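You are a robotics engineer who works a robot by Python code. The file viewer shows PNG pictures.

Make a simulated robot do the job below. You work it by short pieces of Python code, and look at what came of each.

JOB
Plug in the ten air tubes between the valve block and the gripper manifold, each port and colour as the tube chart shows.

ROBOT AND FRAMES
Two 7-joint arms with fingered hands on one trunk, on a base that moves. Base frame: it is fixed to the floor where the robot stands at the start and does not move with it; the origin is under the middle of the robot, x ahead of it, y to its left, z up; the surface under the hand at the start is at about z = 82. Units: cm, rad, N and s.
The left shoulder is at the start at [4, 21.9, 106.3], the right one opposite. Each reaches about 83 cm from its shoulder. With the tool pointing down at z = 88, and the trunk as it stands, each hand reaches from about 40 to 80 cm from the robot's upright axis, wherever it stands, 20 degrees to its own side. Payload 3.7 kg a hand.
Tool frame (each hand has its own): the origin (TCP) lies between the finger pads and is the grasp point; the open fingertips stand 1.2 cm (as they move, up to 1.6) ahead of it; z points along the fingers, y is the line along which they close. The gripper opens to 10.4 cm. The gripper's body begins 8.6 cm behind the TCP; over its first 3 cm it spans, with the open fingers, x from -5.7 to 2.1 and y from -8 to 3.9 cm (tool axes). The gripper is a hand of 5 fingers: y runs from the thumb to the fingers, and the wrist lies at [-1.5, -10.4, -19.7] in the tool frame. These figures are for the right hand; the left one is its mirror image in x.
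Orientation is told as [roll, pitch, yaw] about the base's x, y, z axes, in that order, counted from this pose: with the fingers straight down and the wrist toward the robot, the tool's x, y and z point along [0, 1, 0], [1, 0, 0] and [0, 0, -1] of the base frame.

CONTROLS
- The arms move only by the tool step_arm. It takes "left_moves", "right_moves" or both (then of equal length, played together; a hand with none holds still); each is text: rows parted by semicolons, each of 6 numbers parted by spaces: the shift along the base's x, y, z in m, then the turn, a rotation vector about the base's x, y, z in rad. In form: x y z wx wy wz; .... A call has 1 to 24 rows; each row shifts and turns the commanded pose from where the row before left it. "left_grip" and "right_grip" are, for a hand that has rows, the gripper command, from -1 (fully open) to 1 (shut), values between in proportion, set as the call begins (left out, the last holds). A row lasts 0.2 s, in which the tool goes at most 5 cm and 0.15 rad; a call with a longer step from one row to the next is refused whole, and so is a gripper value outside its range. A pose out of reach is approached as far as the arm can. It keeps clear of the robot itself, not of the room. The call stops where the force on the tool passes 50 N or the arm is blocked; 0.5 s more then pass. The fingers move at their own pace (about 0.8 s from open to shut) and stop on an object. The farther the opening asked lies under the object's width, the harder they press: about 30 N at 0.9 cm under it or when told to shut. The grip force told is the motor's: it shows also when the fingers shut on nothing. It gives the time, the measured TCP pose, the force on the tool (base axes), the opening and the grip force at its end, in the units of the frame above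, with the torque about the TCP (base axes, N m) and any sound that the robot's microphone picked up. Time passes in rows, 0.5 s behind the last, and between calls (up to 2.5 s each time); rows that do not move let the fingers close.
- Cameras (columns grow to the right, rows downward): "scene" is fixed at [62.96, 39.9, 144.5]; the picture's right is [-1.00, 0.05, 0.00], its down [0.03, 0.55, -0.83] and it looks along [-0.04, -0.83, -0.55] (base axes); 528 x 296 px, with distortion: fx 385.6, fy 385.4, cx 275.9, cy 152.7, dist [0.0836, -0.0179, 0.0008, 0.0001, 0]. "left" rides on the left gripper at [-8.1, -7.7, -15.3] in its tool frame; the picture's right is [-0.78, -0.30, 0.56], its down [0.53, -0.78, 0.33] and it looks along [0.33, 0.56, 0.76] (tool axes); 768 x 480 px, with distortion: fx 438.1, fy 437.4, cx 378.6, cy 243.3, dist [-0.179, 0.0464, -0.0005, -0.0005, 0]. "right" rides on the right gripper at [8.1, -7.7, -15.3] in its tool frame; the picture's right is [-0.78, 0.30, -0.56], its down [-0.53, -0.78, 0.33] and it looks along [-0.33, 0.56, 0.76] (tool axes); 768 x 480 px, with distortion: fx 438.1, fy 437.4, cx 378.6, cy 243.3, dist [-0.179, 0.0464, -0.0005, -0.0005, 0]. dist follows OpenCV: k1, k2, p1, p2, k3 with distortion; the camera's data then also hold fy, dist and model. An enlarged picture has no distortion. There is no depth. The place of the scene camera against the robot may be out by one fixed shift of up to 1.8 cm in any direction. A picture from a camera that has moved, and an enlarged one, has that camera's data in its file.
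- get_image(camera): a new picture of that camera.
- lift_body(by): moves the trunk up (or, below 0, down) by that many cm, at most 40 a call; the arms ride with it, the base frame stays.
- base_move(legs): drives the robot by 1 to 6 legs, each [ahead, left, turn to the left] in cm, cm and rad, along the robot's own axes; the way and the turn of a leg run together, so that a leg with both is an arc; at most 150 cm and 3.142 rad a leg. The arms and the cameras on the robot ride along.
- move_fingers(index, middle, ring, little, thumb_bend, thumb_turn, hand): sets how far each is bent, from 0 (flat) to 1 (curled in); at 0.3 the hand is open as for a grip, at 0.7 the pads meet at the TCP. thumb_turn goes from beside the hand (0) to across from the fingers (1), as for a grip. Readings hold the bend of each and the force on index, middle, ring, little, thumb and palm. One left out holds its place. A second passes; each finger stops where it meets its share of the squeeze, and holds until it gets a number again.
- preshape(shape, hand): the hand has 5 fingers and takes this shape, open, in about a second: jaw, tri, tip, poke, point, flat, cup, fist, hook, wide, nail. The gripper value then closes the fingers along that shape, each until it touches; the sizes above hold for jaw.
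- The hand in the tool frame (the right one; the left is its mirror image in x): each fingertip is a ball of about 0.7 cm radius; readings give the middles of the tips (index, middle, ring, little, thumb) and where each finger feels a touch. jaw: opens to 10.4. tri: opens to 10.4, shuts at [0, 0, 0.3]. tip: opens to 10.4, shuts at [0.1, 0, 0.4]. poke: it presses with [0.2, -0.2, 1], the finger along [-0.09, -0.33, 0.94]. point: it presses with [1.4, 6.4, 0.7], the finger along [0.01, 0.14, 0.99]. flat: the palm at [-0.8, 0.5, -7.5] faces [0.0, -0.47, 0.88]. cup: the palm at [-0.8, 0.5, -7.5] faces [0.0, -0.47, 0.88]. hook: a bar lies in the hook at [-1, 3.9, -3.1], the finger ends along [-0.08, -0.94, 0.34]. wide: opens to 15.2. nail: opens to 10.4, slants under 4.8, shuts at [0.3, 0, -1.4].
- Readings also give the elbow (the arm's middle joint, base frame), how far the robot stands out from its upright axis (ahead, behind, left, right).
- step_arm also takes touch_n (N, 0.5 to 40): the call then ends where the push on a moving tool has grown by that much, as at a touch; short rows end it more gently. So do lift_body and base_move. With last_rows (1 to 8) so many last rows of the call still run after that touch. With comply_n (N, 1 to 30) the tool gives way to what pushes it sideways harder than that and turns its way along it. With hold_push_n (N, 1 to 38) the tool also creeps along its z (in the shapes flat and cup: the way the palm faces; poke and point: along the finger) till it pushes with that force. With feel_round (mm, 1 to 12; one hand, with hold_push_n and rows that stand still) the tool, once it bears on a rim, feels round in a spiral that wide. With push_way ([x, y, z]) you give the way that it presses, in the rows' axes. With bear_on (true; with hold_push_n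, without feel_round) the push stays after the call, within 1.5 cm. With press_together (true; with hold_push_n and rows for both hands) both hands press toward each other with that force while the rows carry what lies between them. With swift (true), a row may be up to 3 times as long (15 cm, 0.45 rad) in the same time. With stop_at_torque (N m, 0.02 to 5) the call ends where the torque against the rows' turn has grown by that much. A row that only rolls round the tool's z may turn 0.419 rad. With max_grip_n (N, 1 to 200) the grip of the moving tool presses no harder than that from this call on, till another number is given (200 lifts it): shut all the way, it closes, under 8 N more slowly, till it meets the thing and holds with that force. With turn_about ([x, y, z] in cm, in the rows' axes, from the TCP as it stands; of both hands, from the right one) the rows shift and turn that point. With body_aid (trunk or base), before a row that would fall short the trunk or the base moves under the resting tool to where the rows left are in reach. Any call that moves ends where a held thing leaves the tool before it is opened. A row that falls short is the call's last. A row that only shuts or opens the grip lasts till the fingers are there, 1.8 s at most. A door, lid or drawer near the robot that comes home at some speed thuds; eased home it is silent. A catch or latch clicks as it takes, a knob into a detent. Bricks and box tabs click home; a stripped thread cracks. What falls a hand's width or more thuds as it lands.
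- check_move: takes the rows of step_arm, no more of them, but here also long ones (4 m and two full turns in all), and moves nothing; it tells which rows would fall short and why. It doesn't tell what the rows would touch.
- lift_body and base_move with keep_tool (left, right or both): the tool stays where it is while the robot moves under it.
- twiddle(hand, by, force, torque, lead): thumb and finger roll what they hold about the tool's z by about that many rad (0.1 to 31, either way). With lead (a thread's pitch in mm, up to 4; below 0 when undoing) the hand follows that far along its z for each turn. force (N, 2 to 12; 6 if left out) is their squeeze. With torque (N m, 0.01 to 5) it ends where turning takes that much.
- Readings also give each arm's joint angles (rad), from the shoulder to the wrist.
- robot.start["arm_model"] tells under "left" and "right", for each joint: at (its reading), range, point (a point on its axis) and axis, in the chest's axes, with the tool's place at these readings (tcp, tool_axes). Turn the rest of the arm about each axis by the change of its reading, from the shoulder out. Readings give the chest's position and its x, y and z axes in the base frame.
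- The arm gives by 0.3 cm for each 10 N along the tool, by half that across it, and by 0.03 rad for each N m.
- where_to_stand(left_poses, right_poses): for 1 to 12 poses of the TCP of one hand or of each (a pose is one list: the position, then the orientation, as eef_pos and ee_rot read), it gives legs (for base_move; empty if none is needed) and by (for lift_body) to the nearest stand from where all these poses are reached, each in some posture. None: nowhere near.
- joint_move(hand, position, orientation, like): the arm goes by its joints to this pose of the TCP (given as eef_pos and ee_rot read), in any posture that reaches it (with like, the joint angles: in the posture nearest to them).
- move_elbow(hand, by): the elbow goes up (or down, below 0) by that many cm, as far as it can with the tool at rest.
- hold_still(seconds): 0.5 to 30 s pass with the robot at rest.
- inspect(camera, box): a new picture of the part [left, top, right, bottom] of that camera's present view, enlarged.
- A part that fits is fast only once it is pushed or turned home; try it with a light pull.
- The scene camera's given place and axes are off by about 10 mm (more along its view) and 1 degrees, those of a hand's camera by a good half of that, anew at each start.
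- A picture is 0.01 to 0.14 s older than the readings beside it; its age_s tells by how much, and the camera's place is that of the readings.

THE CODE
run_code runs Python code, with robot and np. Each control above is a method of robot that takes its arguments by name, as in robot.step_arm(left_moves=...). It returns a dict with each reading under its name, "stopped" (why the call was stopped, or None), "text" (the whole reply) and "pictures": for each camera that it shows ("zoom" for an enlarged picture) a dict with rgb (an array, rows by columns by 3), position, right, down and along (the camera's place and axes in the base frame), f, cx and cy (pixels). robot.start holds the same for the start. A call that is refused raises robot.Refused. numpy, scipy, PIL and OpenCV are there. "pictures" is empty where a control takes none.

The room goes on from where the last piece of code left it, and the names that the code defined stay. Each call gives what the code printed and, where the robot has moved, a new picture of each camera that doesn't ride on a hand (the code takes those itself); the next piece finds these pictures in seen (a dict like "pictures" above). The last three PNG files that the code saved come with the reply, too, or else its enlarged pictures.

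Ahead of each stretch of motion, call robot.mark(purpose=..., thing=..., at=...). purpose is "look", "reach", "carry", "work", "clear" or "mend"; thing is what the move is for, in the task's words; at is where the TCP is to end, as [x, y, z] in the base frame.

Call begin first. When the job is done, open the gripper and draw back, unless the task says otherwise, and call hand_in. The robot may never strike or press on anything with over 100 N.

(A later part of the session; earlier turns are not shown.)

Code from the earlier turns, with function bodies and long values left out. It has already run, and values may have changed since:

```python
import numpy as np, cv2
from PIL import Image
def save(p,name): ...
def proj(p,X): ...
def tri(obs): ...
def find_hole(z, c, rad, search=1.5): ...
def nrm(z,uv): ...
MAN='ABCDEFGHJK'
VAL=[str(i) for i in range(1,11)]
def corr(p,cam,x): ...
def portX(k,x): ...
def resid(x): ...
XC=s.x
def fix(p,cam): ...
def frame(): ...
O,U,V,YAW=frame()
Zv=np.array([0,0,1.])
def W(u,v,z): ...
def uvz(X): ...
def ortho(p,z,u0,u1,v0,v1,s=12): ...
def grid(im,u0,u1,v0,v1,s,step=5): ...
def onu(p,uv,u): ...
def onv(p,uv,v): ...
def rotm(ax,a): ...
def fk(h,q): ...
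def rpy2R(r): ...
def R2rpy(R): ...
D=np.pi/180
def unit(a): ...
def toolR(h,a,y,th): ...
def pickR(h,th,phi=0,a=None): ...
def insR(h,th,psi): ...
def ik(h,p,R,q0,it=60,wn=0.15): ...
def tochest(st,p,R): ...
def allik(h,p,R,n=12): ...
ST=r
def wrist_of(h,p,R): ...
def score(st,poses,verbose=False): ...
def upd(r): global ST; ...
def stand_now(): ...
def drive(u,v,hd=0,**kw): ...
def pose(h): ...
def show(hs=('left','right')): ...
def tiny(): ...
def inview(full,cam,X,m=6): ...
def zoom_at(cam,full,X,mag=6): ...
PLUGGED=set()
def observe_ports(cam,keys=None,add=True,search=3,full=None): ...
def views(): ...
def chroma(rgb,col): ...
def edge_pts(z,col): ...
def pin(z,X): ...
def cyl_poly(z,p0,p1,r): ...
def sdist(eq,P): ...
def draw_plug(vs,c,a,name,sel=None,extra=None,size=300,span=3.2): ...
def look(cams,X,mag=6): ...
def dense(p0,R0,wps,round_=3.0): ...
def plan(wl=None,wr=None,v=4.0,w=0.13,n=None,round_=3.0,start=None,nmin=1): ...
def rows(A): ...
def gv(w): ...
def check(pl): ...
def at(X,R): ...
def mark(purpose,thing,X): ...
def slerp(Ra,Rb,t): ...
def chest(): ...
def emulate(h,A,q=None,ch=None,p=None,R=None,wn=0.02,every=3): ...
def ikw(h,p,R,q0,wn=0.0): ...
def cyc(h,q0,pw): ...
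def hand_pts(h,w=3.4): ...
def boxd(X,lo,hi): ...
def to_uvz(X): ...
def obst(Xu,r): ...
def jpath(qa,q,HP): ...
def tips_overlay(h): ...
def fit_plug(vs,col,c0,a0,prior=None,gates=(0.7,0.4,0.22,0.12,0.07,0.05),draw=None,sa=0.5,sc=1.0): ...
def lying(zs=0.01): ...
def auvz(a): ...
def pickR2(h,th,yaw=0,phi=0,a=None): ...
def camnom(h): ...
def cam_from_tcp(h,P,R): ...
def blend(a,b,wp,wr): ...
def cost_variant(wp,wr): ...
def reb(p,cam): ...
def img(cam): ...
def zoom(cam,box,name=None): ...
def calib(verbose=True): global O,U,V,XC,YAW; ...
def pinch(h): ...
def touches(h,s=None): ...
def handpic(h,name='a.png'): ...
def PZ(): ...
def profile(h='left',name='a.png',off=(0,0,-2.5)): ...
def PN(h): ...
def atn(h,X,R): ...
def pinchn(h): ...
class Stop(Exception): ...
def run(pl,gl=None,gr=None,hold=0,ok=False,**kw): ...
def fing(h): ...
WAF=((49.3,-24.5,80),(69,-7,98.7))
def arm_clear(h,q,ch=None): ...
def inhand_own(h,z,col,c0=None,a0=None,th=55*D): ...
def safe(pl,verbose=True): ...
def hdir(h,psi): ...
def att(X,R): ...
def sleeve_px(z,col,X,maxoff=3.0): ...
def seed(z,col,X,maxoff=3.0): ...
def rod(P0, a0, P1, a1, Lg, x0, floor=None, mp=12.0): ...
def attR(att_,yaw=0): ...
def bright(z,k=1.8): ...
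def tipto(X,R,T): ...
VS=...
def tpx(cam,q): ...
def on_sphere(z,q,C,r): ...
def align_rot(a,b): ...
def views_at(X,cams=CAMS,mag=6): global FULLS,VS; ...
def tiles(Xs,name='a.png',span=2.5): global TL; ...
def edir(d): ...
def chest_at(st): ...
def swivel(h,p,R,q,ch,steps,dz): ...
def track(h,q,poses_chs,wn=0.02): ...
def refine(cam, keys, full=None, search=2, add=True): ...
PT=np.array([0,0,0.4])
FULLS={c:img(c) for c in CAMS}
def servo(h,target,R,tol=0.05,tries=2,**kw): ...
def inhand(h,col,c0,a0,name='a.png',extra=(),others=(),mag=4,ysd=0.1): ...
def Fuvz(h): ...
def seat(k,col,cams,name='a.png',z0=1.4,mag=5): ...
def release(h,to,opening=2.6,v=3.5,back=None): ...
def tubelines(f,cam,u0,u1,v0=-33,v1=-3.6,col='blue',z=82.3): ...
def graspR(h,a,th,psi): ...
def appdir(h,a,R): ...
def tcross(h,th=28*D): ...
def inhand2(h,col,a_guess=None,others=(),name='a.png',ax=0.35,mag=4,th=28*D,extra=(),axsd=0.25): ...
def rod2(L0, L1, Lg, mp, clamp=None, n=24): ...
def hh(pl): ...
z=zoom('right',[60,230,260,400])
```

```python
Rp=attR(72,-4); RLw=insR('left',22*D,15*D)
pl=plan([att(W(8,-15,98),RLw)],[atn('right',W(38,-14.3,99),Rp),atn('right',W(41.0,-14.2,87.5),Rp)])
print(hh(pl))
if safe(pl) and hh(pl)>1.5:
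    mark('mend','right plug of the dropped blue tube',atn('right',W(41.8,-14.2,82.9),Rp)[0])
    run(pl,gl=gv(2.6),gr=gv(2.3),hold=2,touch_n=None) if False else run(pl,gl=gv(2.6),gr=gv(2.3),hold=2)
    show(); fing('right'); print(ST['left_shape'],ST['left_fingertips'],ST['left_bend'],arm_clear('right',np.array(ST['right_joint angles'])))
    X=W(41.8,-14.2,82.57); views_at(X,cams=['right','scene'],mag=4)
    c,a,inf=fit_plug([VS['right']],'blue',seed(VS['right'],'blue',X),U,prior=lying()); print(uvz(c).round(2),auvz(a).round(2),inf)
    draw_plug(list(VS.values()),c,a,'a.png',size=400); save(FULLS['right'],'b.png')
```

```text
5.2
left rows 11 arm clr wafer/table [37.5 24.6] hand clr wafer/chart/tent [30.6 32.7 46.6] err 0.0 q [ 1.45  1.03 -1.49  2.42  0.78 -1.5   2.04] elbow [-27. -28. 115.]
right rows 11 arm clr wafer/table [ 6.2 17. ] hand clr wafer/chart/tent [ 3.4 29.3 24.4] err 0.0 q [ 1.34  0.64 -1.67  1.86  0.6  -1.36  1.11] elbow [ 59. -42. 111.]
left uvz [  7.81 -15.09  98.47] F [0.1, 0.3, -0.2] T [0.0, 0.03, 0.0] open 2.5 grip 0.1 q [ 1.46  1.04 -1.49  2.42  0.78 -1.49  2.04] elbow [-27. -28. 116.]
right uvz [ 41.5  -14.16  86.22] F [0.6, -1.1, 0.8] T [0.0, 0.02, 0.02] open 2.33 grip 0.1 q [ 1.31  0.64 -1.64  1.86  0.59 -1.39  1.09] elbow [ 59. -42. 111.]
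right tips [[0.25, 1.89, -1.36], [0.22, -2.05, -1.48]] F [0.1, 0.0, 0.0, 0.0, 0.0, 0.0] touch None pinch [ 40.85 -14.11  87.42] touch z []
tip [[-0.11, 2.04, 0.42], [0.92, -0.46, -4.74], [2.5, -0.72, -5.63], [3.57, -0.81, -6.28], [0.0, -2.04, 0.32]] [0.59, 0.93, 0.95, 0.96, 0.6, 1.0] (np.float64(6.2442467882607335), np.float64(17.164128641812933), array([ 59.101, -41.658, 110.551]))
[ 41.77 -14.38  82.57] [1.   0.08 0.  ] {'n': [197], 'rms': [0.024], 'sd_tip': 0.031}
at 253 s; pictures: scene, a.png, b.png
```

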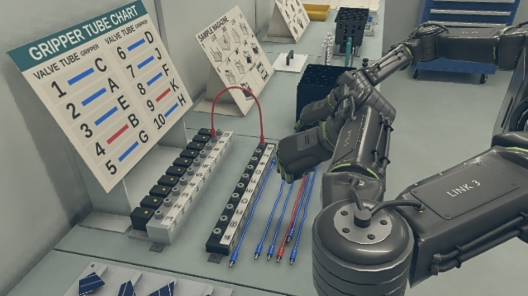

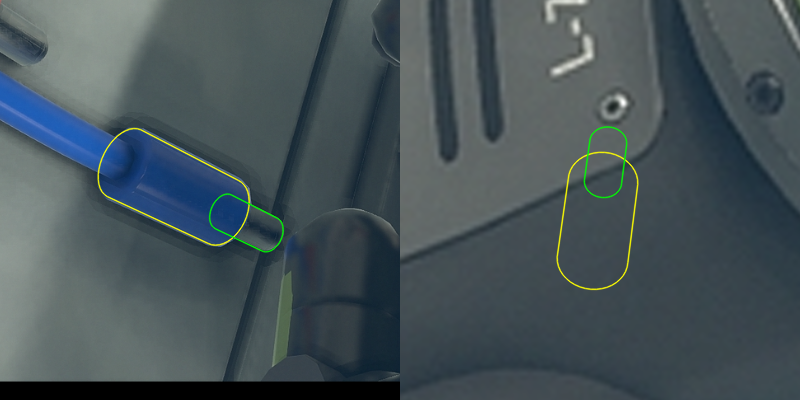

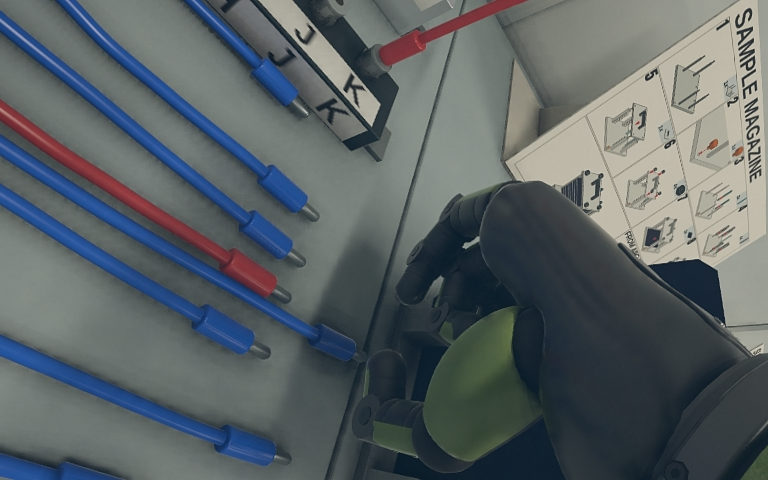

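```python
Rp=attR(75,4); cP=c
pl=plan(wr=[atn('right',np.r_[cP[:2],83.9],Rp)],v=2.5)
if safe(pl):
    run(pl)
    r=run({'right':np.tile([0,0,-0.003,0,0,0],(5,1))},touch_n=4)
    show(['right']);fing('right')
    if pinchn('right')[2]<83.2:
        r=run({'right':np.zeros((4,6))},gr=1,max_grip_n=5,hold_push_n=3,push_way=[0,0,-1],ok=True)
        fing('right'); print(ST['right_opening'],ST['right_grip_force'])
        r=run({'right':np.tile([0,0,0.008,0,0,0],(3,1))},ok=True)
        show(['right']);fing('right')
    handpic('right','b.png')
```

```text
right rows 2 arm clr wafer/table [ 3.2 13.6] hand clr wafer/chart/tent [ 2.6 29.5 24.2] err 0.0 q [ 1.24  0.72 -1.65  1.83  0.55 -1.14  0.98] elbow [ 61. -44. 109.]
right uvz [ 42.42 -14.3   81.46] F [-0.5, -0.5, 3.6] T [0.0, -0.03, 0.01] open 2.37 grip 0.0 q [ 1.22  0.71 -1.66  1.81  0.52 -1.14  1.  ] elbow [ 61. -44. 108.]
right tips [[0.25, 1.89, -1.36], [0.22, -2.05, -1.48]] F [2.9, 0.1, 0.0, 0.0, 0.8, 0.0] touch [[0.6, 1.43, -0.75], None, None, None, [0.88, -1.46, -0.81]] pinch [ 41.83 -14.35  82.7 ] touch z [np.float64(82.03), np.float64(82.01)]
right tips [[0.39, 0.56, -1.44], [0.21, -1.76, -1.47]] F [3.9, 0.1, 0.0, 0.0, 1.7, 0.0] touch [[0.64, 0.51, -0.87], None, None, None, [0.31, -1.16, -1.39]] pinch [ 41.7  -14.26  82.77] touch z [np.float64(82.21), np.float64(82.79)]
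0.78 4.7
right uvz [ 42.43 -14.33  83.8 ] F [-0.8, 1.1, -0.8] T [0.01, 0.0, -0.01] open 0.68 grip 2.8 q [ 1.26  0.72 -1.63  1.85  0.57 -1.18  0.97] elbow [ 61. -44. 109.]
right tips [[0.44, 0.74, -1.4], [0.3, -1.51, -1.5]] F [3.7, 0.0, 0.1, 0.1, 3.4, 0.1] touch [[0.43, 0.19, -1.36], None, None, None, [0.34, -0.85, -1.34]] pinch [ 41.84 -14.38  85.04] touch z [np.float64(85.0), np.float64(85.0)]
at 258 s; pictures: scene, b.png
```

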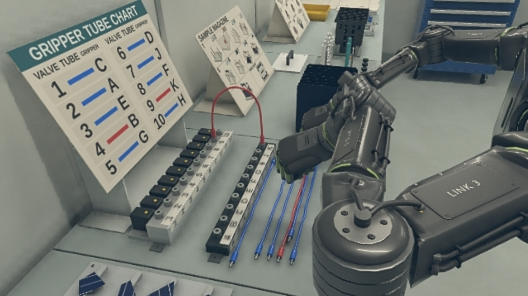

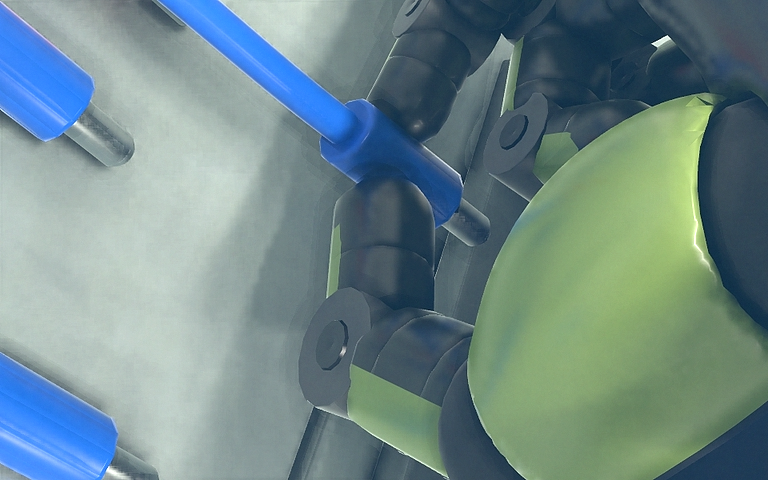

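```python
Rq=attR(72,0)
pl=plan(wr=[atn('right',W(38,-14.4,98),Rp),atn('right',W(31,-14.6,110),Rq),atn('right',W(29,-14.6,124),Rq)],v=3.5,round_=5)
print(hh(pl))
if safe(pl) and hh(pl)>1.5:
    mark('carry','blue tube for 10-H',atn('right',W(29,-14.6,124),Rq)[0])
    run(pl,gr=1,max_grip_n=12,hold=3); show(); fing('right')
    save(img('left'),'b.png'); save(img('right'),'c.png')
```

```text
4.7
right rows 14 arm clr wafer/table [ 4.8 16.2] hand clr wafer/chart/tent [ 3.  29.4 24.4] err 0.0 q [ 2.09  0.29 -1.41  1.57  1.36 -1.76  0.86] elbow [ 50. -38. 133.]
left uvz [  7.76 -15.05  98.45] F [0.0, 0.1, 0.6] T [-0.02, -0.03, -0.05] open 2.5 grip 0.0 q [ 1.46  1.04 -1.49  2.42  0.78 -1.49  2.04] elbow [-27. -28. 116.]
right uvz [ 29.58 -14.5  122.78] F [0.4, -0.7, -0.5] T [0.0, 0.01, 0.01] open 0.44 grip 4.8 q [ 2.05  0.28 -1.36  1.57  1.32 -1.8   0.85] elbow [ 50. -38. 132.]
right tips [[0.38, 0.68, -1.34], [0.21, -1.34, -1.49]] F [5.8, 0.1, 0.0, 0.0, 6.0, 0.0] touch [[0.09, 0.17, -0.94], None, None, None, [0.31, -0.9, -1.18]] pinch [ 28.93 -14.5  123.99] touch z [np.float64(123.65), np.float64(123.81)]
at 264 s; pictures: scene, b.png, c.png
```

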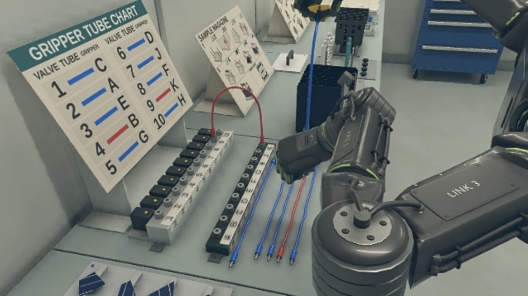

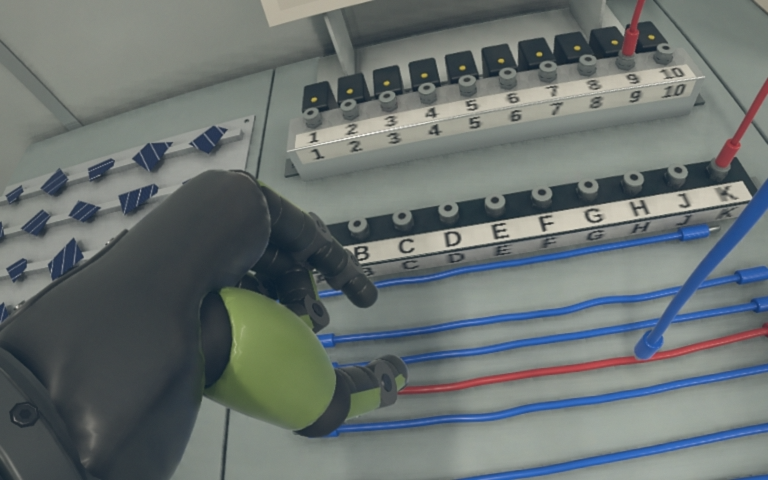

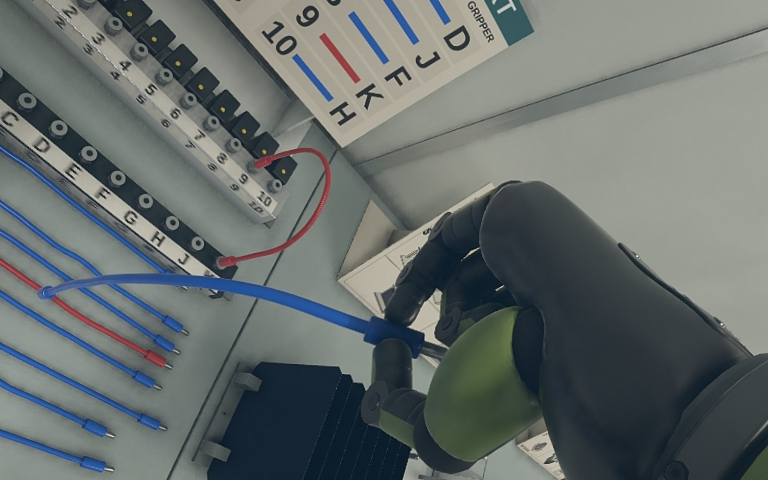

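```python
fl=img('left');fr=img('right')
X,e=tri([(fix(fl,'left'),(648,347)),(fix(fr,'right'),(45,293))]); print(uvz(X).round(2),e)
views_at(X,cams=['left','right','scene'],mag=6)
c,a,inf=fit_plug([VS['left'],VS['right']],'blue',X,unit(-Zv-0.1*U)); print(uvz(c).round(2),auvz(a).round(2),inf)
c1,a1,inf=fit_plug([VS['left']],'blue',c,a,sc=3); print('left only',uvz(c1).round(2),auvz(a1).round(2),inf)
draw_plug(list(VS.values()),c,a,'a.png',size=400)
V1=VS['left']; cL,aL=c,a
```

```text
[ 20.67 -16.09  94.08] [0.33254841280107666, 0.33254841280107206]
[ 20.31 -15.5   92.79] [-0.02  0.04 -1.  ] {'n': [21, 172], 'rms': [0.016, 0.022], 'sd_tip': 0.211}
left only [ 20.3  -15.41  91.69] [-0.43 -0.3  -0.85] {'n': [136], 'rms': [0.021], 'sd_tip': 0.586}
at 264 s; pictures: a.png
```

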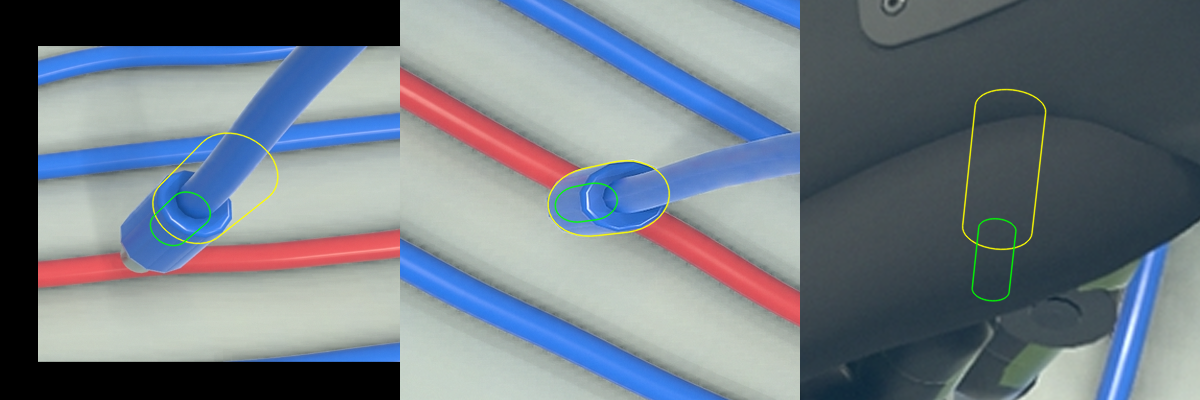

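```python
views_at(X,cams=['left','right'],mag=6)
fxL,oL=refine('left',['D','F','H','J','5','8','10'],full=FULLS['left'],add=False)
fxR,oR=refine('right',['C','E','G','J','4','6','8','10'],full=FULLS['right'],add=False)
print({k:v.round(2) for k,v in oL.items()}); print({k:v.round(2) for k,v in oR.items()})
zl,zr=fxL(VS['left']),fxR(VS['right'])
ql=sleeve_px(zl,'blue',X); qr=sleeve_px(zr,'blue',X); print(ql,qr)
X2,e=tri([(zl,ql),(zr,qr)]); print(uvz(X2).round(2),e)
c,a,inf=fit_plug([zl,zr],'blue',X2,unit(-Zv-0.1*U),draw='a.png'); print(uvz(c).round(2),auvz(a).round(2),inf)
```

```text
{'D': array([ 0.03, -0.09]), 'F': array([ 0.04, -0.09]), 'H': array([ 0.06, -0.1 ]), 'J': array([ 0.08, -0.11]), '5': array([ 0.03, -0.12]), '8': array([ 0.06, -0.14]), '10': array([ 0.09, -0.16])}
{'E': array([ 0.13, -0.09]), 'G': array([ 0.12, -0.09]), 'J': array([ 0.12, -0.09]), '4': array([ 0.13, -0.07]), '6': array([ 0.12, -0.08]), '8': array([ 0.12, -0.08]), '10': array([ 0.11, -0.08])}
[212.331 263.609] [281.783 200.923]
[ 20.75 -15.01  89.34] [0.025344479247310408, 0.02534447924728552]
[ 20.6  -15.13  89.58] [-0.05  0.01 -1.  ] {'n': [178, 206], 'rms': [0.015, 0.017], 'sd_tip': 0.061}
at 264 s; pictures: a.png
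```

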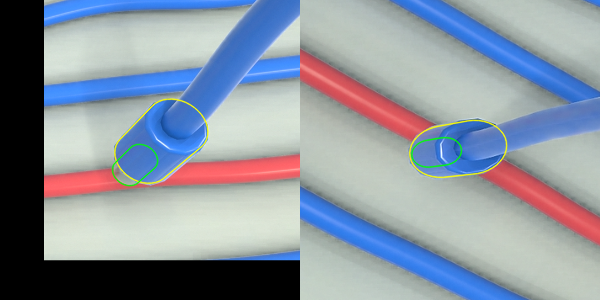

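```python
cL,aL=c,a; V1=zl
Rg=graspR('left',aL,28*D,15*D); b=appdir('left',aL,Rg); G=cL
pl=plan(wl=[att(G-3.0*b+0.3*Zv,Rg)])
print(hh(pl))
if safe(pl):
    mark('reach','left plug of the blue tube for 10-H',att(G,Rg)[0])
    run(pl,hold=2); show()
    views_at(cL,cams=['left','right','scene'],mag=5)
    fxL,oL=refine('left',['D','F','H','J','5','8','10'],full=FULLS['left'],add=False)
    fxR,oR=refine('right',['C','E','G','J','4','6','8','10'],full=FULLS['right'],add=False)
    print({k:v.round(2) for k,v in oL.items()}); print({k:v.round(2) for k,v in oR.items()})
    zl,zr=fxL(VS['left']),fxR(VS['right'])
    for nm,vs in (('L2+R',[zl,zr]),('L1+L2',[V1,zl]),('all',[V1,zl,zr])):
        c,a,inf=fit_plug(vs,'blue',cL,aL); print(nm,uvz(c).round(2),auvz(a).round(2),inf)
    draw_plug([zl,zr,VS['scene']],c,a,'a.png',size=400)
```

```text
15.2
left rows 5 arm clr wafer/table [34.3 17.8] hand clr wafer/chart/tent [27.2 31.5 44.5] err 0.0 q [ 1.22  0.66 -1.59  2.25  0.42 -1.58  2.24] elbow [-18. -23. 108.]
left uvz [ 17.67 -15.91  90.34] F [0.5, -0.7, -0.2] T [0.03, 0.03, 0.01] open 2.5 grip 0.0 q [ 1.26  0.67 -1.62  2.25  0.44 -1.57  2.26] elbow [-18. -23. 109.]
right uvz [ 29.61 -14.52 122.79] F [0.1, -0.3, -0.5] T [-0.04, 0.0, -0.01] open 0.44 grip 5.2 q [ 2.05  0.28 -1.36  1.57  1.33 -1.8   0.85] elbow [ 50. -38. 132.]
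{'D': array([ 0.04, -0.04]), 'H': array([ 0.02, -0.06]), 'J': array([ 0.01, -0.07]), '5': array([ 0.01, -0.02]), '8': array([-0.01, -0.04])}
{'C': array([ 0.13, -0.07]), 'E': array([ 0.11, -0.08]), 'G': array([ 0.11, -0.08]), 'J': array([ 0.1 , -0.08]), '4': array([ 0.11, -0.07]), '6': array([ 0.11, -0.07]), '8': array([ 0.1 , -0.07]), '10': array([ 0.1 , -0.07])}
L2+R [ 20.33 -15.12  89.68] [-0.06  0.01 -1.  ] {'n': [127, 206], 'rms': [0.015, 0.019], 'sd_tip': 0.048}
L1+L2 [ 20.51 -15.07  90.33] [-0.22 -0.32 -0.92] {'n': [97, 58], 'rms': [0.023, 0.028], 'sd_tip': 0.084}
all [ 20.35 -15.34  90.27] [-0.05  0.02 -1.  ] {'n': [171, 119, 21], 'rms': [0.017, 0.029, 0.034], 'sd_tip': 0.046}
at 266 s; pictures: scene, a.png
```

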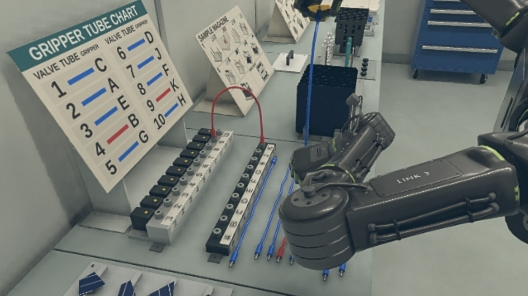

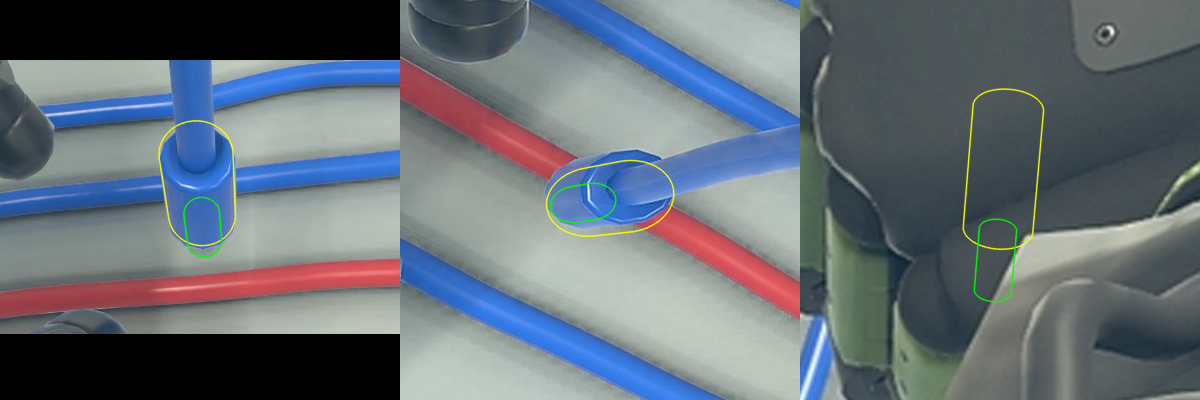

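```python
cL,aL,inf=fit_plug([zl,zr],'blue',cL,aL)
def offs(h,c,a):
    p,R=pose(h); d=c-(p+R@PT); bb=appdir(h,a,R); return np.array([d@a,d@bb,d@R[:,1]])
Rg=graspR('left',aL,28*D,15*D); b=appdir('left',aL,Rg); G=cL-0.05*b+0.08*Rg[:,1]
run(plan(wl=[att(G,Rg)],v=1.6),gl=gv(2.2),hold=3)
show(['left']); fing('left')
views_at(cL,cams=['left','right'],mag=4)
fxL,oL=refine('left',['D','F','H','J','5','8','10'],full=FULLS['left'],add=False)
zl,zr=fxL(VS['left']),fxR(VS['right'])
c,a,inf=fit_plug([zl,zr],'blue',cL,aL); print(uvz(c).round(2),auvz(a).round(2),inf,'axial,cross,y',offs('left',c,a).round(2))
c1,a1,inf=fit_plug([VS['left']],'blue',cL,aL,prior=lambda c,a:np.r_[(c[2]-cL[2])/0.03,(a-aL)/0.03]); print(uvz(c1).round(2),inf,'own',offs('left',c1,a1).round(2))
p,R=pose('left'); t=np.array(ST['left_fingertips'])
draw_plug([VS['left'],zr],c1,a1,'a.png',size=500,extra=[p+R@t[0],p+R@t[4],p+R@PT])
```

```text
left uvz [ 20.09 -15.    90.24] F [0.2, 0.3, -0.7] T [0.0, 0.0, 0.0] open 2.24 grip 0.0 q [ 1.27  0.59 -1.63  2.17  0.46 -1.56  2.27] elbow [-15. -22. 109.]
left tips [[-0.13, 1.7, 0.34], [-0.03, -1.86, 0.22]] F [0.0, 0.0, 0.1, 0.0, 0.0, 0.1] touch None pinch [ 20.23 -14.95  89.92] touch z []
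[ 20.6  -15.22  89.84] [-0.05 -0.01 -1.  ] {'n': [102, 74], 'rms': [0.019, 0.026], 'sd_tip': 0.085} axial,cross,y [ 0.02  0.25 -0.36]
[ 20.58 -15.04  89.68] {'n': [102], 'rms': [0.014], 'sd_tip': 0.058} own [ 0.18  0.29 -0.18]
at 268 s; pictures: scene, a.png
```

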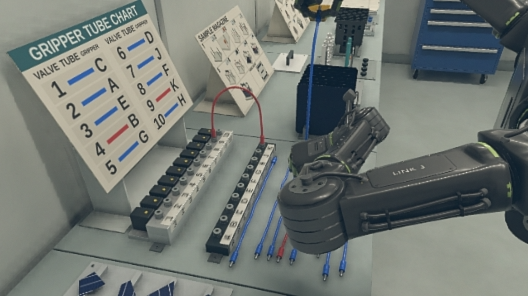

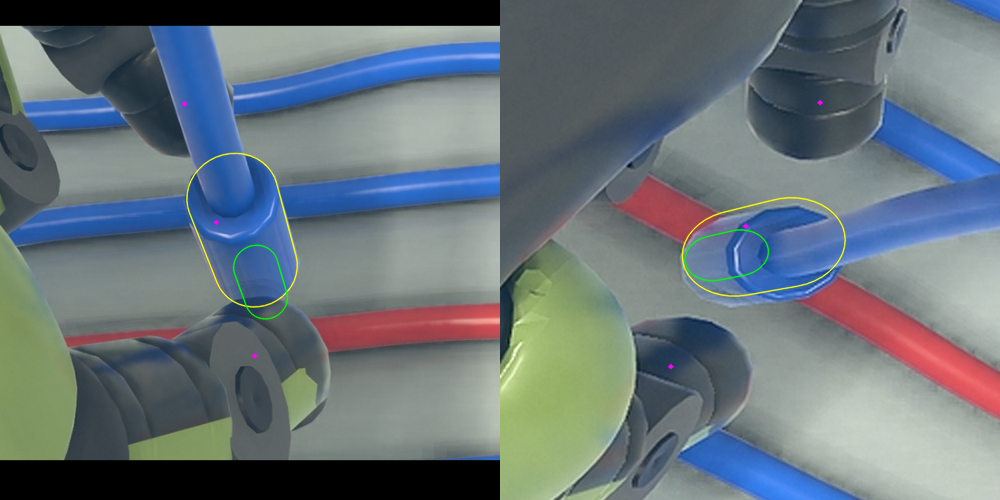

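```python
def own(h,col,c0,a0,mag=4,zsd=0.03):
    views_at(c0,cams=[h],mag=mag); z0=c0@a0
    c,a,inf=fit_plug([VS[h]],col,c0,a0,prior=lambda c,a:np.r_[(c@a0-z0)/zsd,(a-a0)/0.03],gates=(0.6,0.35,0.2,0.1,0.06)); return c,a,inf
cL=W(20.45,-15.1,89.7)
for i in range(7):
    upd(robot.hold_still(seconds=0.5)); c1,a1,inf=own('left','blue',cL,aL); print(ST['time_s'],uvz(c1).round(2),offs('left',c1,a1).round(2),inf['n'],VS['left'].get('age_s'))
tiny()
```

```text
268.7 [ 20.57 -15.05  89.69] [ 0.17  0.29 -0.19] [103] 0.044
269.2 [ 20.57 -15.05  89.69] [ 0.17  0.29 -0.19] [103] 0.053
269.7 [ 20.57 -15.05  89.69] [ 0.17  0.29 -0.19] [100] 0.03
270.2 [ 20.57 -15.05  89.69] [ 0.17  0.29 -0.19] [100] 0.04
270.7 [ 20.57 -15.05  89.69] [ 0.17  0.29 -0.19] [100] 0.049
271.2 [ 20.47 -15.06  89.7 ] [ 0.17  0.19 -0.17] [93] 0.026
271.8 [ 20.47 -15.06  89.7 ] [ 0.17  0.2  -0.17] [95] 0.036
at 272 s; pictures: scene, t.png
```

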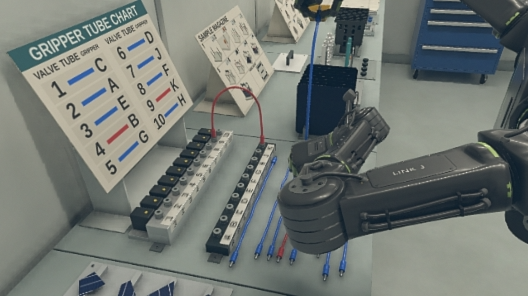

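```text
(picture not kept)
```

```python
p,R=pose('left'); o=offs('left',c1,a1); A=np.zeros((1,6)); A[0,:3]=((o[0]+0.03)*aL+(o[1]-0.06)*b+(o[2]+0.08)*R[:,1])/100
run({'left':A},hold=2)
c1,a1,inf=own('left','blue',cL,aL); print(offs('left',c1,a1).round(2))
run({'left':np.zeros((1,6))},gl=1,max_grip_n=4,ok=True)
show(['left']); fing('left'); print(tcross('left'))
c,a=inhand2('left','blue',a_guess=aL,ax=0.05)
```

```text
[-0.15  0.15  0.01]
left uvz [ 20.27 -15.28  89.91] F [0.5, -0.1, 0.6] T [0.03, -0.03, -0.02] open 0.77 grip 4.4 q [ 1.27  0.58 -1.63  2.17  0.45 -1.57  2.27] elbow [-15. -22. 109.]
left tips [[-0.15, 0.94, 0.46], [0.03, -1.21, 0.33]] F [4.0, 0.0, 0.0, 0.1, 4.0, 0.1] touch [[-0.14, 0.48, 0.4], None, None, None, [-0.05, -0.55, 0.27]] pinch [ 20.41 -15.23  89.59] touch z [np.float64(89.62), np.float64(89.67)]
(-0.04, 0.04)
left c [ 20.62 -15.26  89.77] a [-0.04 -0.05 -1.  ] tip [ 20.54 -15.37  87.68] | tool c [-0.25 -0.08  0.27] axial -0.21 cross 0.11 theta 28.0 skew -3.6 {'n': [70], 'rms': [0.016], 'sd_tip': 0.26}
at 274 s; pictures: scene, a.png
```

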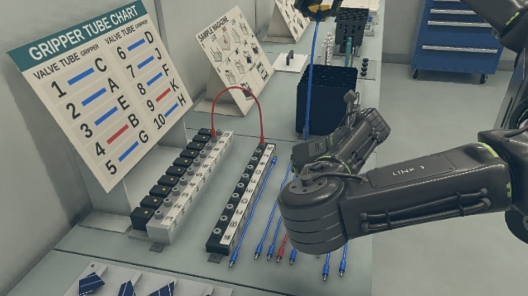

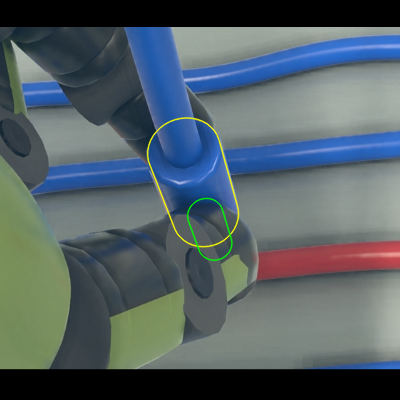

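```python
for F in (9,14):
    run({'left':np.zeros((1,6))},gl=1,max_grip_n=F,ok=True); print(F,ST['left_opening'],ST['left_grip_force'],tcross('left')); fing('left')
    if ST['stopped']: break
    c,a=inhand2('left','blue',a_guess=aL,ax=-0.05)
```

```text
9 0.45 8.7 (-0.06, -0.07)
left tips [[-0.15, 0.94, 0.46], [-0.04, -1.08, 0.33]] F [8.8, 0.0, 0.0, 0.0, 8.8, 0.0] touch [[-0.1, 0.58, 0.43], None, None, None, [0.01, -0.45, 0.28]] pinch [ 20.41 -15.23  89.59] touch z [np.float64(89.58), np.float64(89.64)]
left c [ 20.62 -15.23  89.79] a [-0.05 -0.02 -1.  ] tip [ 20.52 -15.27  87.69] | tool c [-0.27 -0.04  0.26] axial -0.2 cross 0.09 theta 28.1 skew -1.8 {'n': [69], 'rms': [0.016], 'sd_tip': 0.26}
14 0.54 13.7 (-0.29, 0.19)
left tips [[-0.61, 1.04, 0.35], [0.12, -0.9, 0.18]] F [14.3, 0.0, 0.1, 0.0, 14.2, 0.1] touch [[-0.25, 0.59, 0.4], None, None, None, [-0.02, -0.48, 0.32]] pinch [ 20.41 -15.23  89.58] touch z [np.float64(89.66), np.float64(89.61)]
left c [ 20.52 -15.16  89.77] a [-0.06  0.02 -1.  ] tip [ 20.41 -15.12  87.68] | tool c [-0.19  0.04  0.23] axial -0.01 cross -0.06 theta 27.9 skew 0.6 {'n': [80], 'rms': [0.019], 'sd_tip': 0.201}
at 276 s; pictures: scene, a.png
```

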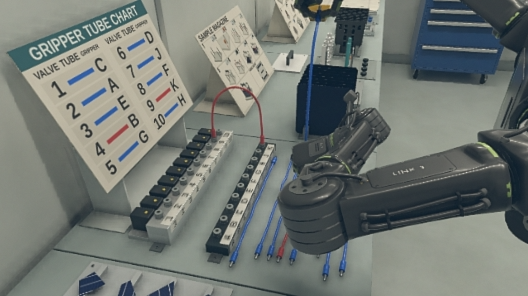

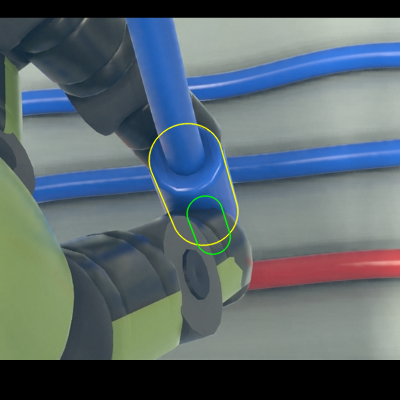

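```python
run({'left':np.zeros((1,6))},gl=1,max_grip_n=7.5,ok=True); print(ST['left_opening'],ST['left_grip_force'],tcross('left')); fing('left')
c,a=inhand2('left','blue',a_guess=aL,ax=-0.05)
```

```text
0.61 8.2 (-0.08, -0.06)
left tips [[-0.15, 1.02, 0.45], [-0.17, -1.11, 0.32]] F [8.9, 0.0, 0.0, 0.1, 8.9, 0.0] touch [[-0.06, 0.56, 0.44], None, None, None, [-0.09, -0.69, 0.34]] pinch [ 20.41 -15.23  89.59] touch z [np.float64(89.55), np.float64(89.62)]
left c [ 20.67 -15.17  89.85] a [-0.04 -0.02 -1.  ] tip [ 20.6  -15.21  87.75] | tool c [-0.35 -0.    0.23] axial -0.22 cross 0.1 theta 27.3 skew -1.7 {'n': [77], 'rms': [0.021], 'sd_tip': 0.26}
at 277 s; pictures: scene, a.png
```

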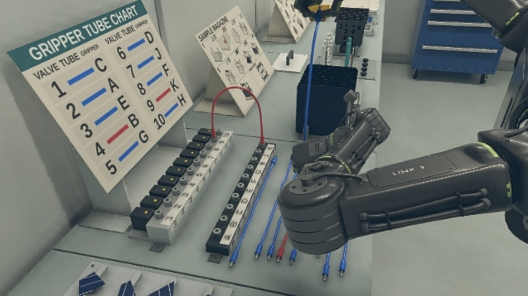

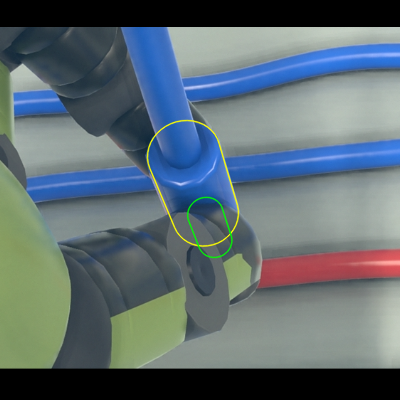

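```python
p,RL=pose('left'); HL=(RL.T@(c-p),RL.T@a)
pl=plan([att(W(14,-14.5,101),RL),att(W(13,-14,113),RL)],[atn('right',W(35,-14.5,119),attR(92)),atn('right',W(35,-14.5,106),attR(116))],v=2.8,w=0.1,round_=5)
print(hh(pl))
if safe(pl) and hh(pl)>2:
    mark('carry','blue tube for 10-H',att(W(13,-14,113),RL)[0])
    run(pl,hold=1); show(); fing('left'); print(tcross('left')); fing('right')
    p,RL=pose('left'); c,a=inhand2('left','blue',a_guess=RL@HL[1],ax=-0.1)
    save(img('right'),'b.png'); save(img('left'),'c.png')
```

```text
10.0
left rows 11 arm clr wafer/table [32.3 18.5] hand clr wafer/chart/tent [25.4 30.9 42.4] err 0.0 q [ 1.76  0.81 -1.27  2.23  1.17 -1.71  1.99] elbow [-22. -24. 122.]
right rows 11 arm clr wafer/table [17.  28.6] hand clr wafer/chart/tent [10.4 33.7 26.2] err 0.0 q [ 1.51  0.87 -1.35  1.91  1.38 -1.01  0.99] elbow [ 64. -47. 117.]
left uvz [ 12.7  -13.83 113.31] F [0.6, -1.0, 0.3] T [0.03, 0.02, 0.02] open 0.61 grip 7.7 q [ 1.73  0.82 -1.24  2.23  1.16 -1.72  1.97] elbow [-22. -24. 122.]
right uvz [ 34.36 -14.56 104.65] F [0.0, 0.4, -0.5] T [0.02, -0.01, 0.02] open 0.5 grip 5.3 q [ 1.42  0.84 -1.23  1.92  1.33 -1.08  0.98] elbow [ 64. -46. 114.]
left tips [[-0.15, 1.02, 0.45], [-0.07, -1.17, 0.34]] F [7.4, 0.0, 0.1, 0.0, 7.2, 0.1] touch [[-0.1, 0.43, 0.37], None, None, None, [-0.17, -0.61, 0.32]] pinch [ 12.84 -13.79 112.99] touch z [np.float64(113.03), np.float64(113.08)]
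(-0.08, 0.08)
right tips [[0.35, 0.82, -1.42], [0.21, -1.34, -1.49]] F [6.4, 0.1, 0.0, 0.0, 5.8, 0.1] touch [[0.1, 0.24, -1.05], None, None, None, [0.14, -0.78, -1.06]] pinch [ 34.73 -14.56 105.97] touch z [np.float64(105.64), np.float64(105.67)]
left c [ 13.11 -13.78 113.26] a [-0.06 -0.01 -1.  ] tip [ 13.   -13.81 111.16] | tool c [-0.35 -0.05  0.22] axial -0.27 cross 0.13 theta 28.4 skew -1.3 {'n': [102], 'rms': [0.019], 'sd_tip': 0.251}
at 280 s; pictures: scene, a.png, b.png, c.png
```

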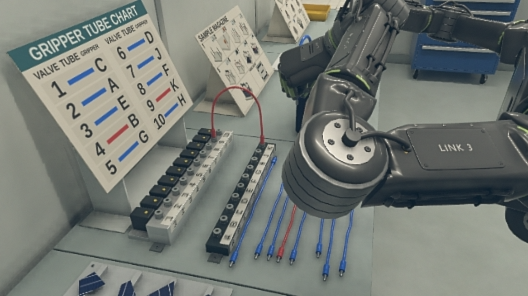

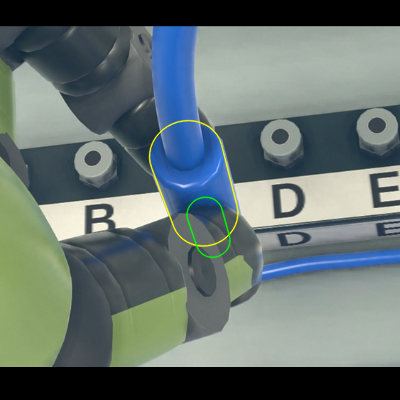

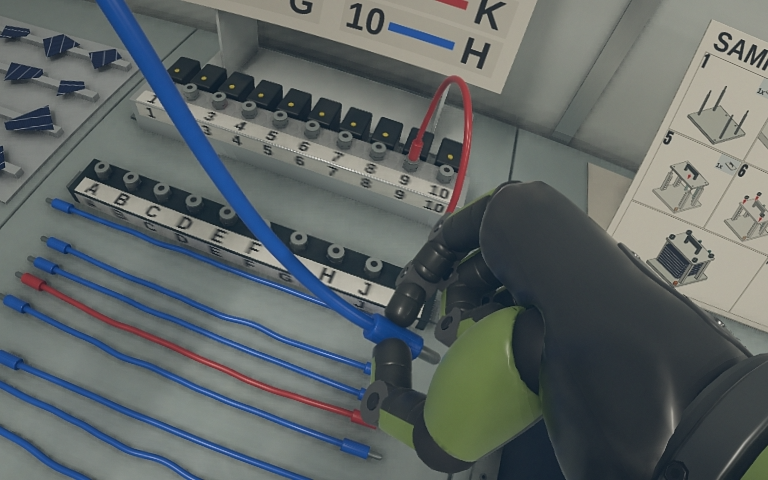

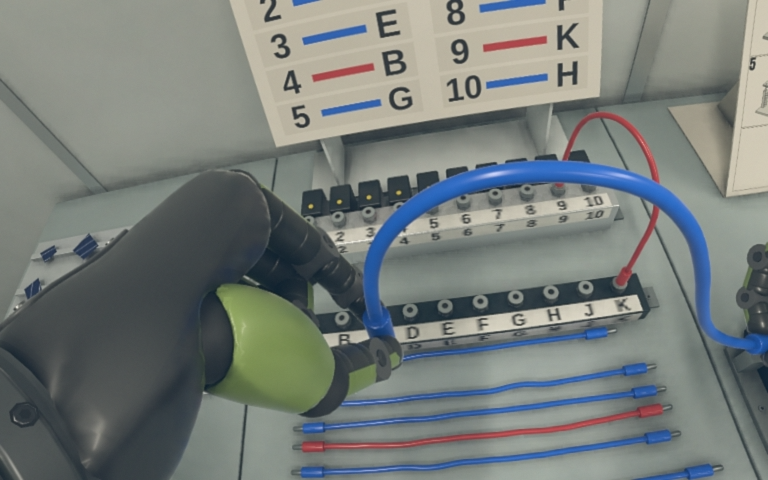

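```python
mark('reach','right plug of the blue tube for 10-H',W(29,-14,94))
upd(robot.preshape(shape='tip',hand='right')); print(ST['stopped'],[l for l in ST['text'].split('\n') if 'heard' in l])
upd(robot.hold_still(seconds=1.0))
show(); fing('left'); print(tcross('left'))
p,RL=pose('left'); c,a=inhand2('left','blue',a_guess=RL@HL[1],ax=-0.1)
save(img('right'),'b.png'); save(img('left'),'c.png')
```

```text
None []
left uvz [ 12.71 -13.84 113.32] F [-0.3, 0.6, -0.8] T [0.05, -0.01, 0.02] open 0.64 grip 7.9 q [ 1.73  0.82 -1.24  2.23  1.16 -1.72  1.97] elbow [-22. -24. 122.]
right uvz [ 34.39 -14.57 104.66] F [-0.1, 0.2, -0.6] T [0.02, -0.01, -0.03] open 9.46 grip 0.0 q [ 1.42  0.84 -1.23  1.92  1.33 -1.08  0.98] elbow [ 64. -46. 114.]
left tips [[-0.15, 1.02, 0.45], [0.04, -1.12, 0.3]] F [7.5, 0.0, 0.0, 0.0, 7.6, 0.0] touch [[-0.11, 0.53, 0.46], None, None, None, [0.18, -0.56, 0.3]] pinch [ 12.86 -13.79 113.  ] touch z [np.float64(112.96), np.float64(112.96)]
(-0.03, -0.12)
left c [ 13.14 -13.77 113.09] a [-0.34 -0.03 -0.94] tip [ 12.43 -13.84 111.11] | tool c [-0.29 -0.05  0.39] axial -0.16 cross 0.18 theta 44.5 skew 1.9 {'n': [98], 'rms': [0.016], 'sd_tip': 0.274}
at 286 s; pictures: scene, a.png, b.png, c.png
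```

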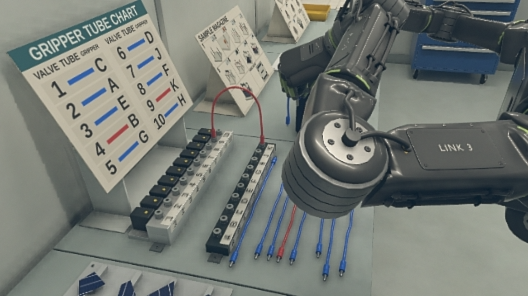

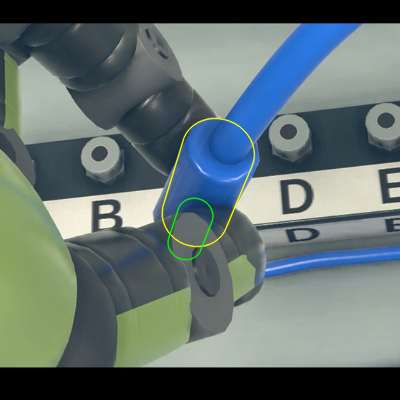

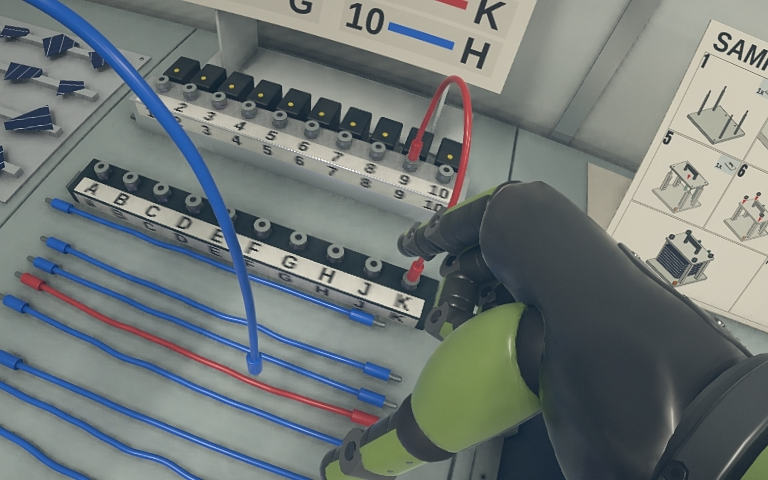

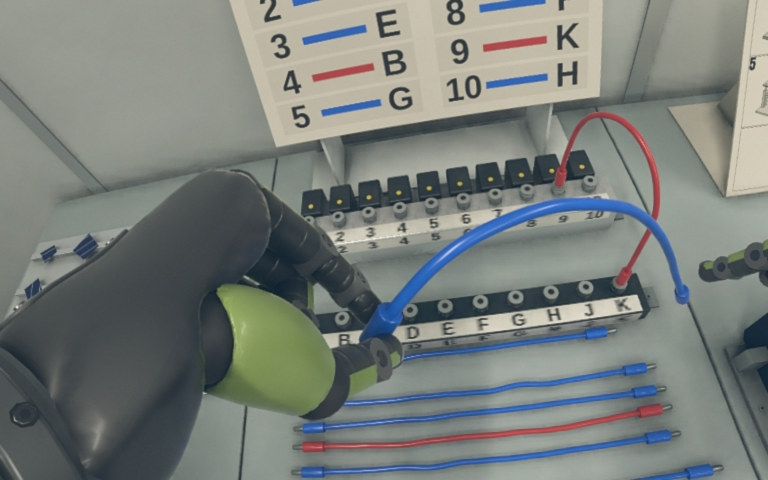

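```python
def locate(col,ql,qr,a0=None,name='a.png',ref=True):
    fl=img('left');fr=img('right')
    X,e=tri([(fix(fl,'left'),ql),(fix(fr,'right'),qr)])
    return locate2(col,X,a0,name,ref)
def freeports(full,cam,n=7):
    ks=[k for k in list(MAN)+VAL if k not in PLUGGED and inview(full,cam,portX(k,XC),m=15) is not None]
    if len(ks)>n: ks=[ks[i] for i in np.unique(np.linspace(0,len(ks)-1,n).round().astype(int))]
    return ks
def refv(cam,X,mag=5):
    full=img(cam); FULLS[cam]=full; z=fix(zoom_at(cam,full,X,mag),cam); ks=freeports(full,cam)
    if len(ks)>=2:
        fx,o=refine(cam,ks,full=full,add=False)
        if len(o)>=2: z=fx(z)
    return z
def locate2(col,X,a0=None,name='a.png',ref=True):
    global ZL,ZR
    ZL,ZR=[refv(cam,X) for cam in ('left','right')]
    ql=sleeve_px(ZL,col,X,4); qr=sleeve_px(ZR,col,X,4)
    if ql is not None and qr is not None:
        X2,e=tri([(ZL,ql),(ZR,qr)])
        if e[0]<0.3: X=X2
        else: print('tri err',e)
    else: print('no seed',ql,qr)
    c,a,inf=fit_plug([ZL,ZR],col,X,-Zv if a0 is None else a0,draw=name,sa=0.25); print('plug',uvz(c).round(2),auvz(a).round(2),inf)
    return c,a
cR,aR=locate('blue',(682,294),(254,363))
```

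```text
no seed None None
plug [ 29.81 -15.47 108.55] [ 0.25  0.04 -0.97] {'n': [0, 67], 'rms': [0, 0.007], 'sd_tip': 0.967}
at 298 s; pictures: a.png
```

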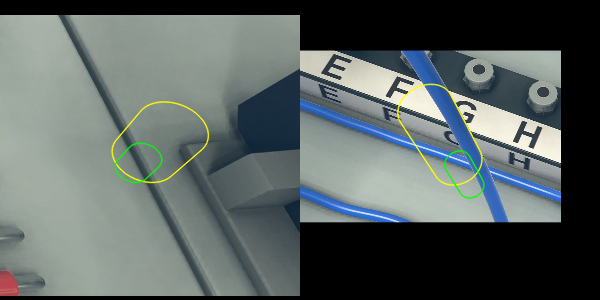

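```python
fl=img('left');fr=img('right'); save(fl,'c.png'); save(fr,'b.png')
p,RL=pose('left'); c,a=inhand2('left','blue',a_guess=a if False else RL@np.array([0.7,0,0.7]),ax=-0.1)
```

```text
left c [ 12.57 -13.92 113.27] a [-0.4  -0.08 -0.91] tip [ 11.72 -14.09 111.36] | tool c [ 0.16 -0.04 -0.02] axial -0.1 cross -0.44 theta 49.4 skew 0.3 {'n': [8], 'rms': [0.01], 'sd_tip': 0.367}
at 303 s; pictures: c.png, b.png, a.png
```

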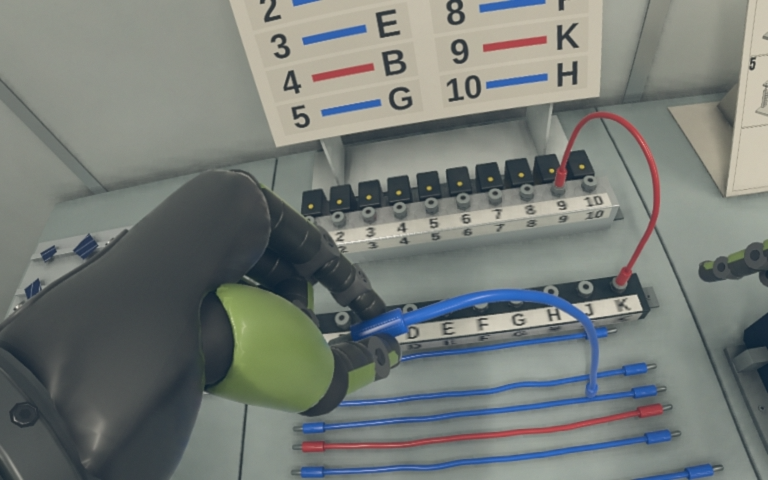

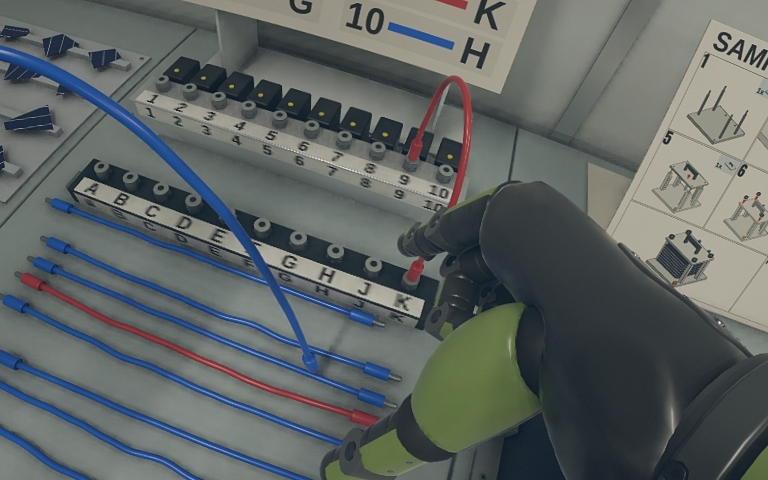

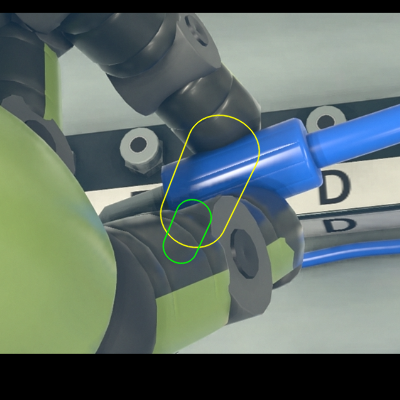

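```python
fl=img('left');fr=img('right'); save(fl,'c.png'); save(fr,'b.png')
X,e=tri([(fix(fl,'left'),(592,385)),(fix(fr,'right'),(310,362))]); print(uvz(X).round(2),e)
p,RL=pose('left'); c,a=inhand2('left','blue',a_guess=RL@unit([1,0,-0.2]),ax=-0.1)
```

```text
[ 29.79 -11.08  85.5 ] [0.29819287384186205, 0.2981928738418736]
left c [ 13.08 -13.8  113.05] a [-0.96 -0.24 -0.13] tip [ 11.06 -14.31 112.78] | tool c [-0.21 -0.06  0.4 ] axial -0.16 cross -0.03 theta 107.6 skew 0.6 {'n': [144], 'rms': [0.017], 'sd_tip': 0.26}
at 308 s; pictures: c.png, b.png, a.png
```

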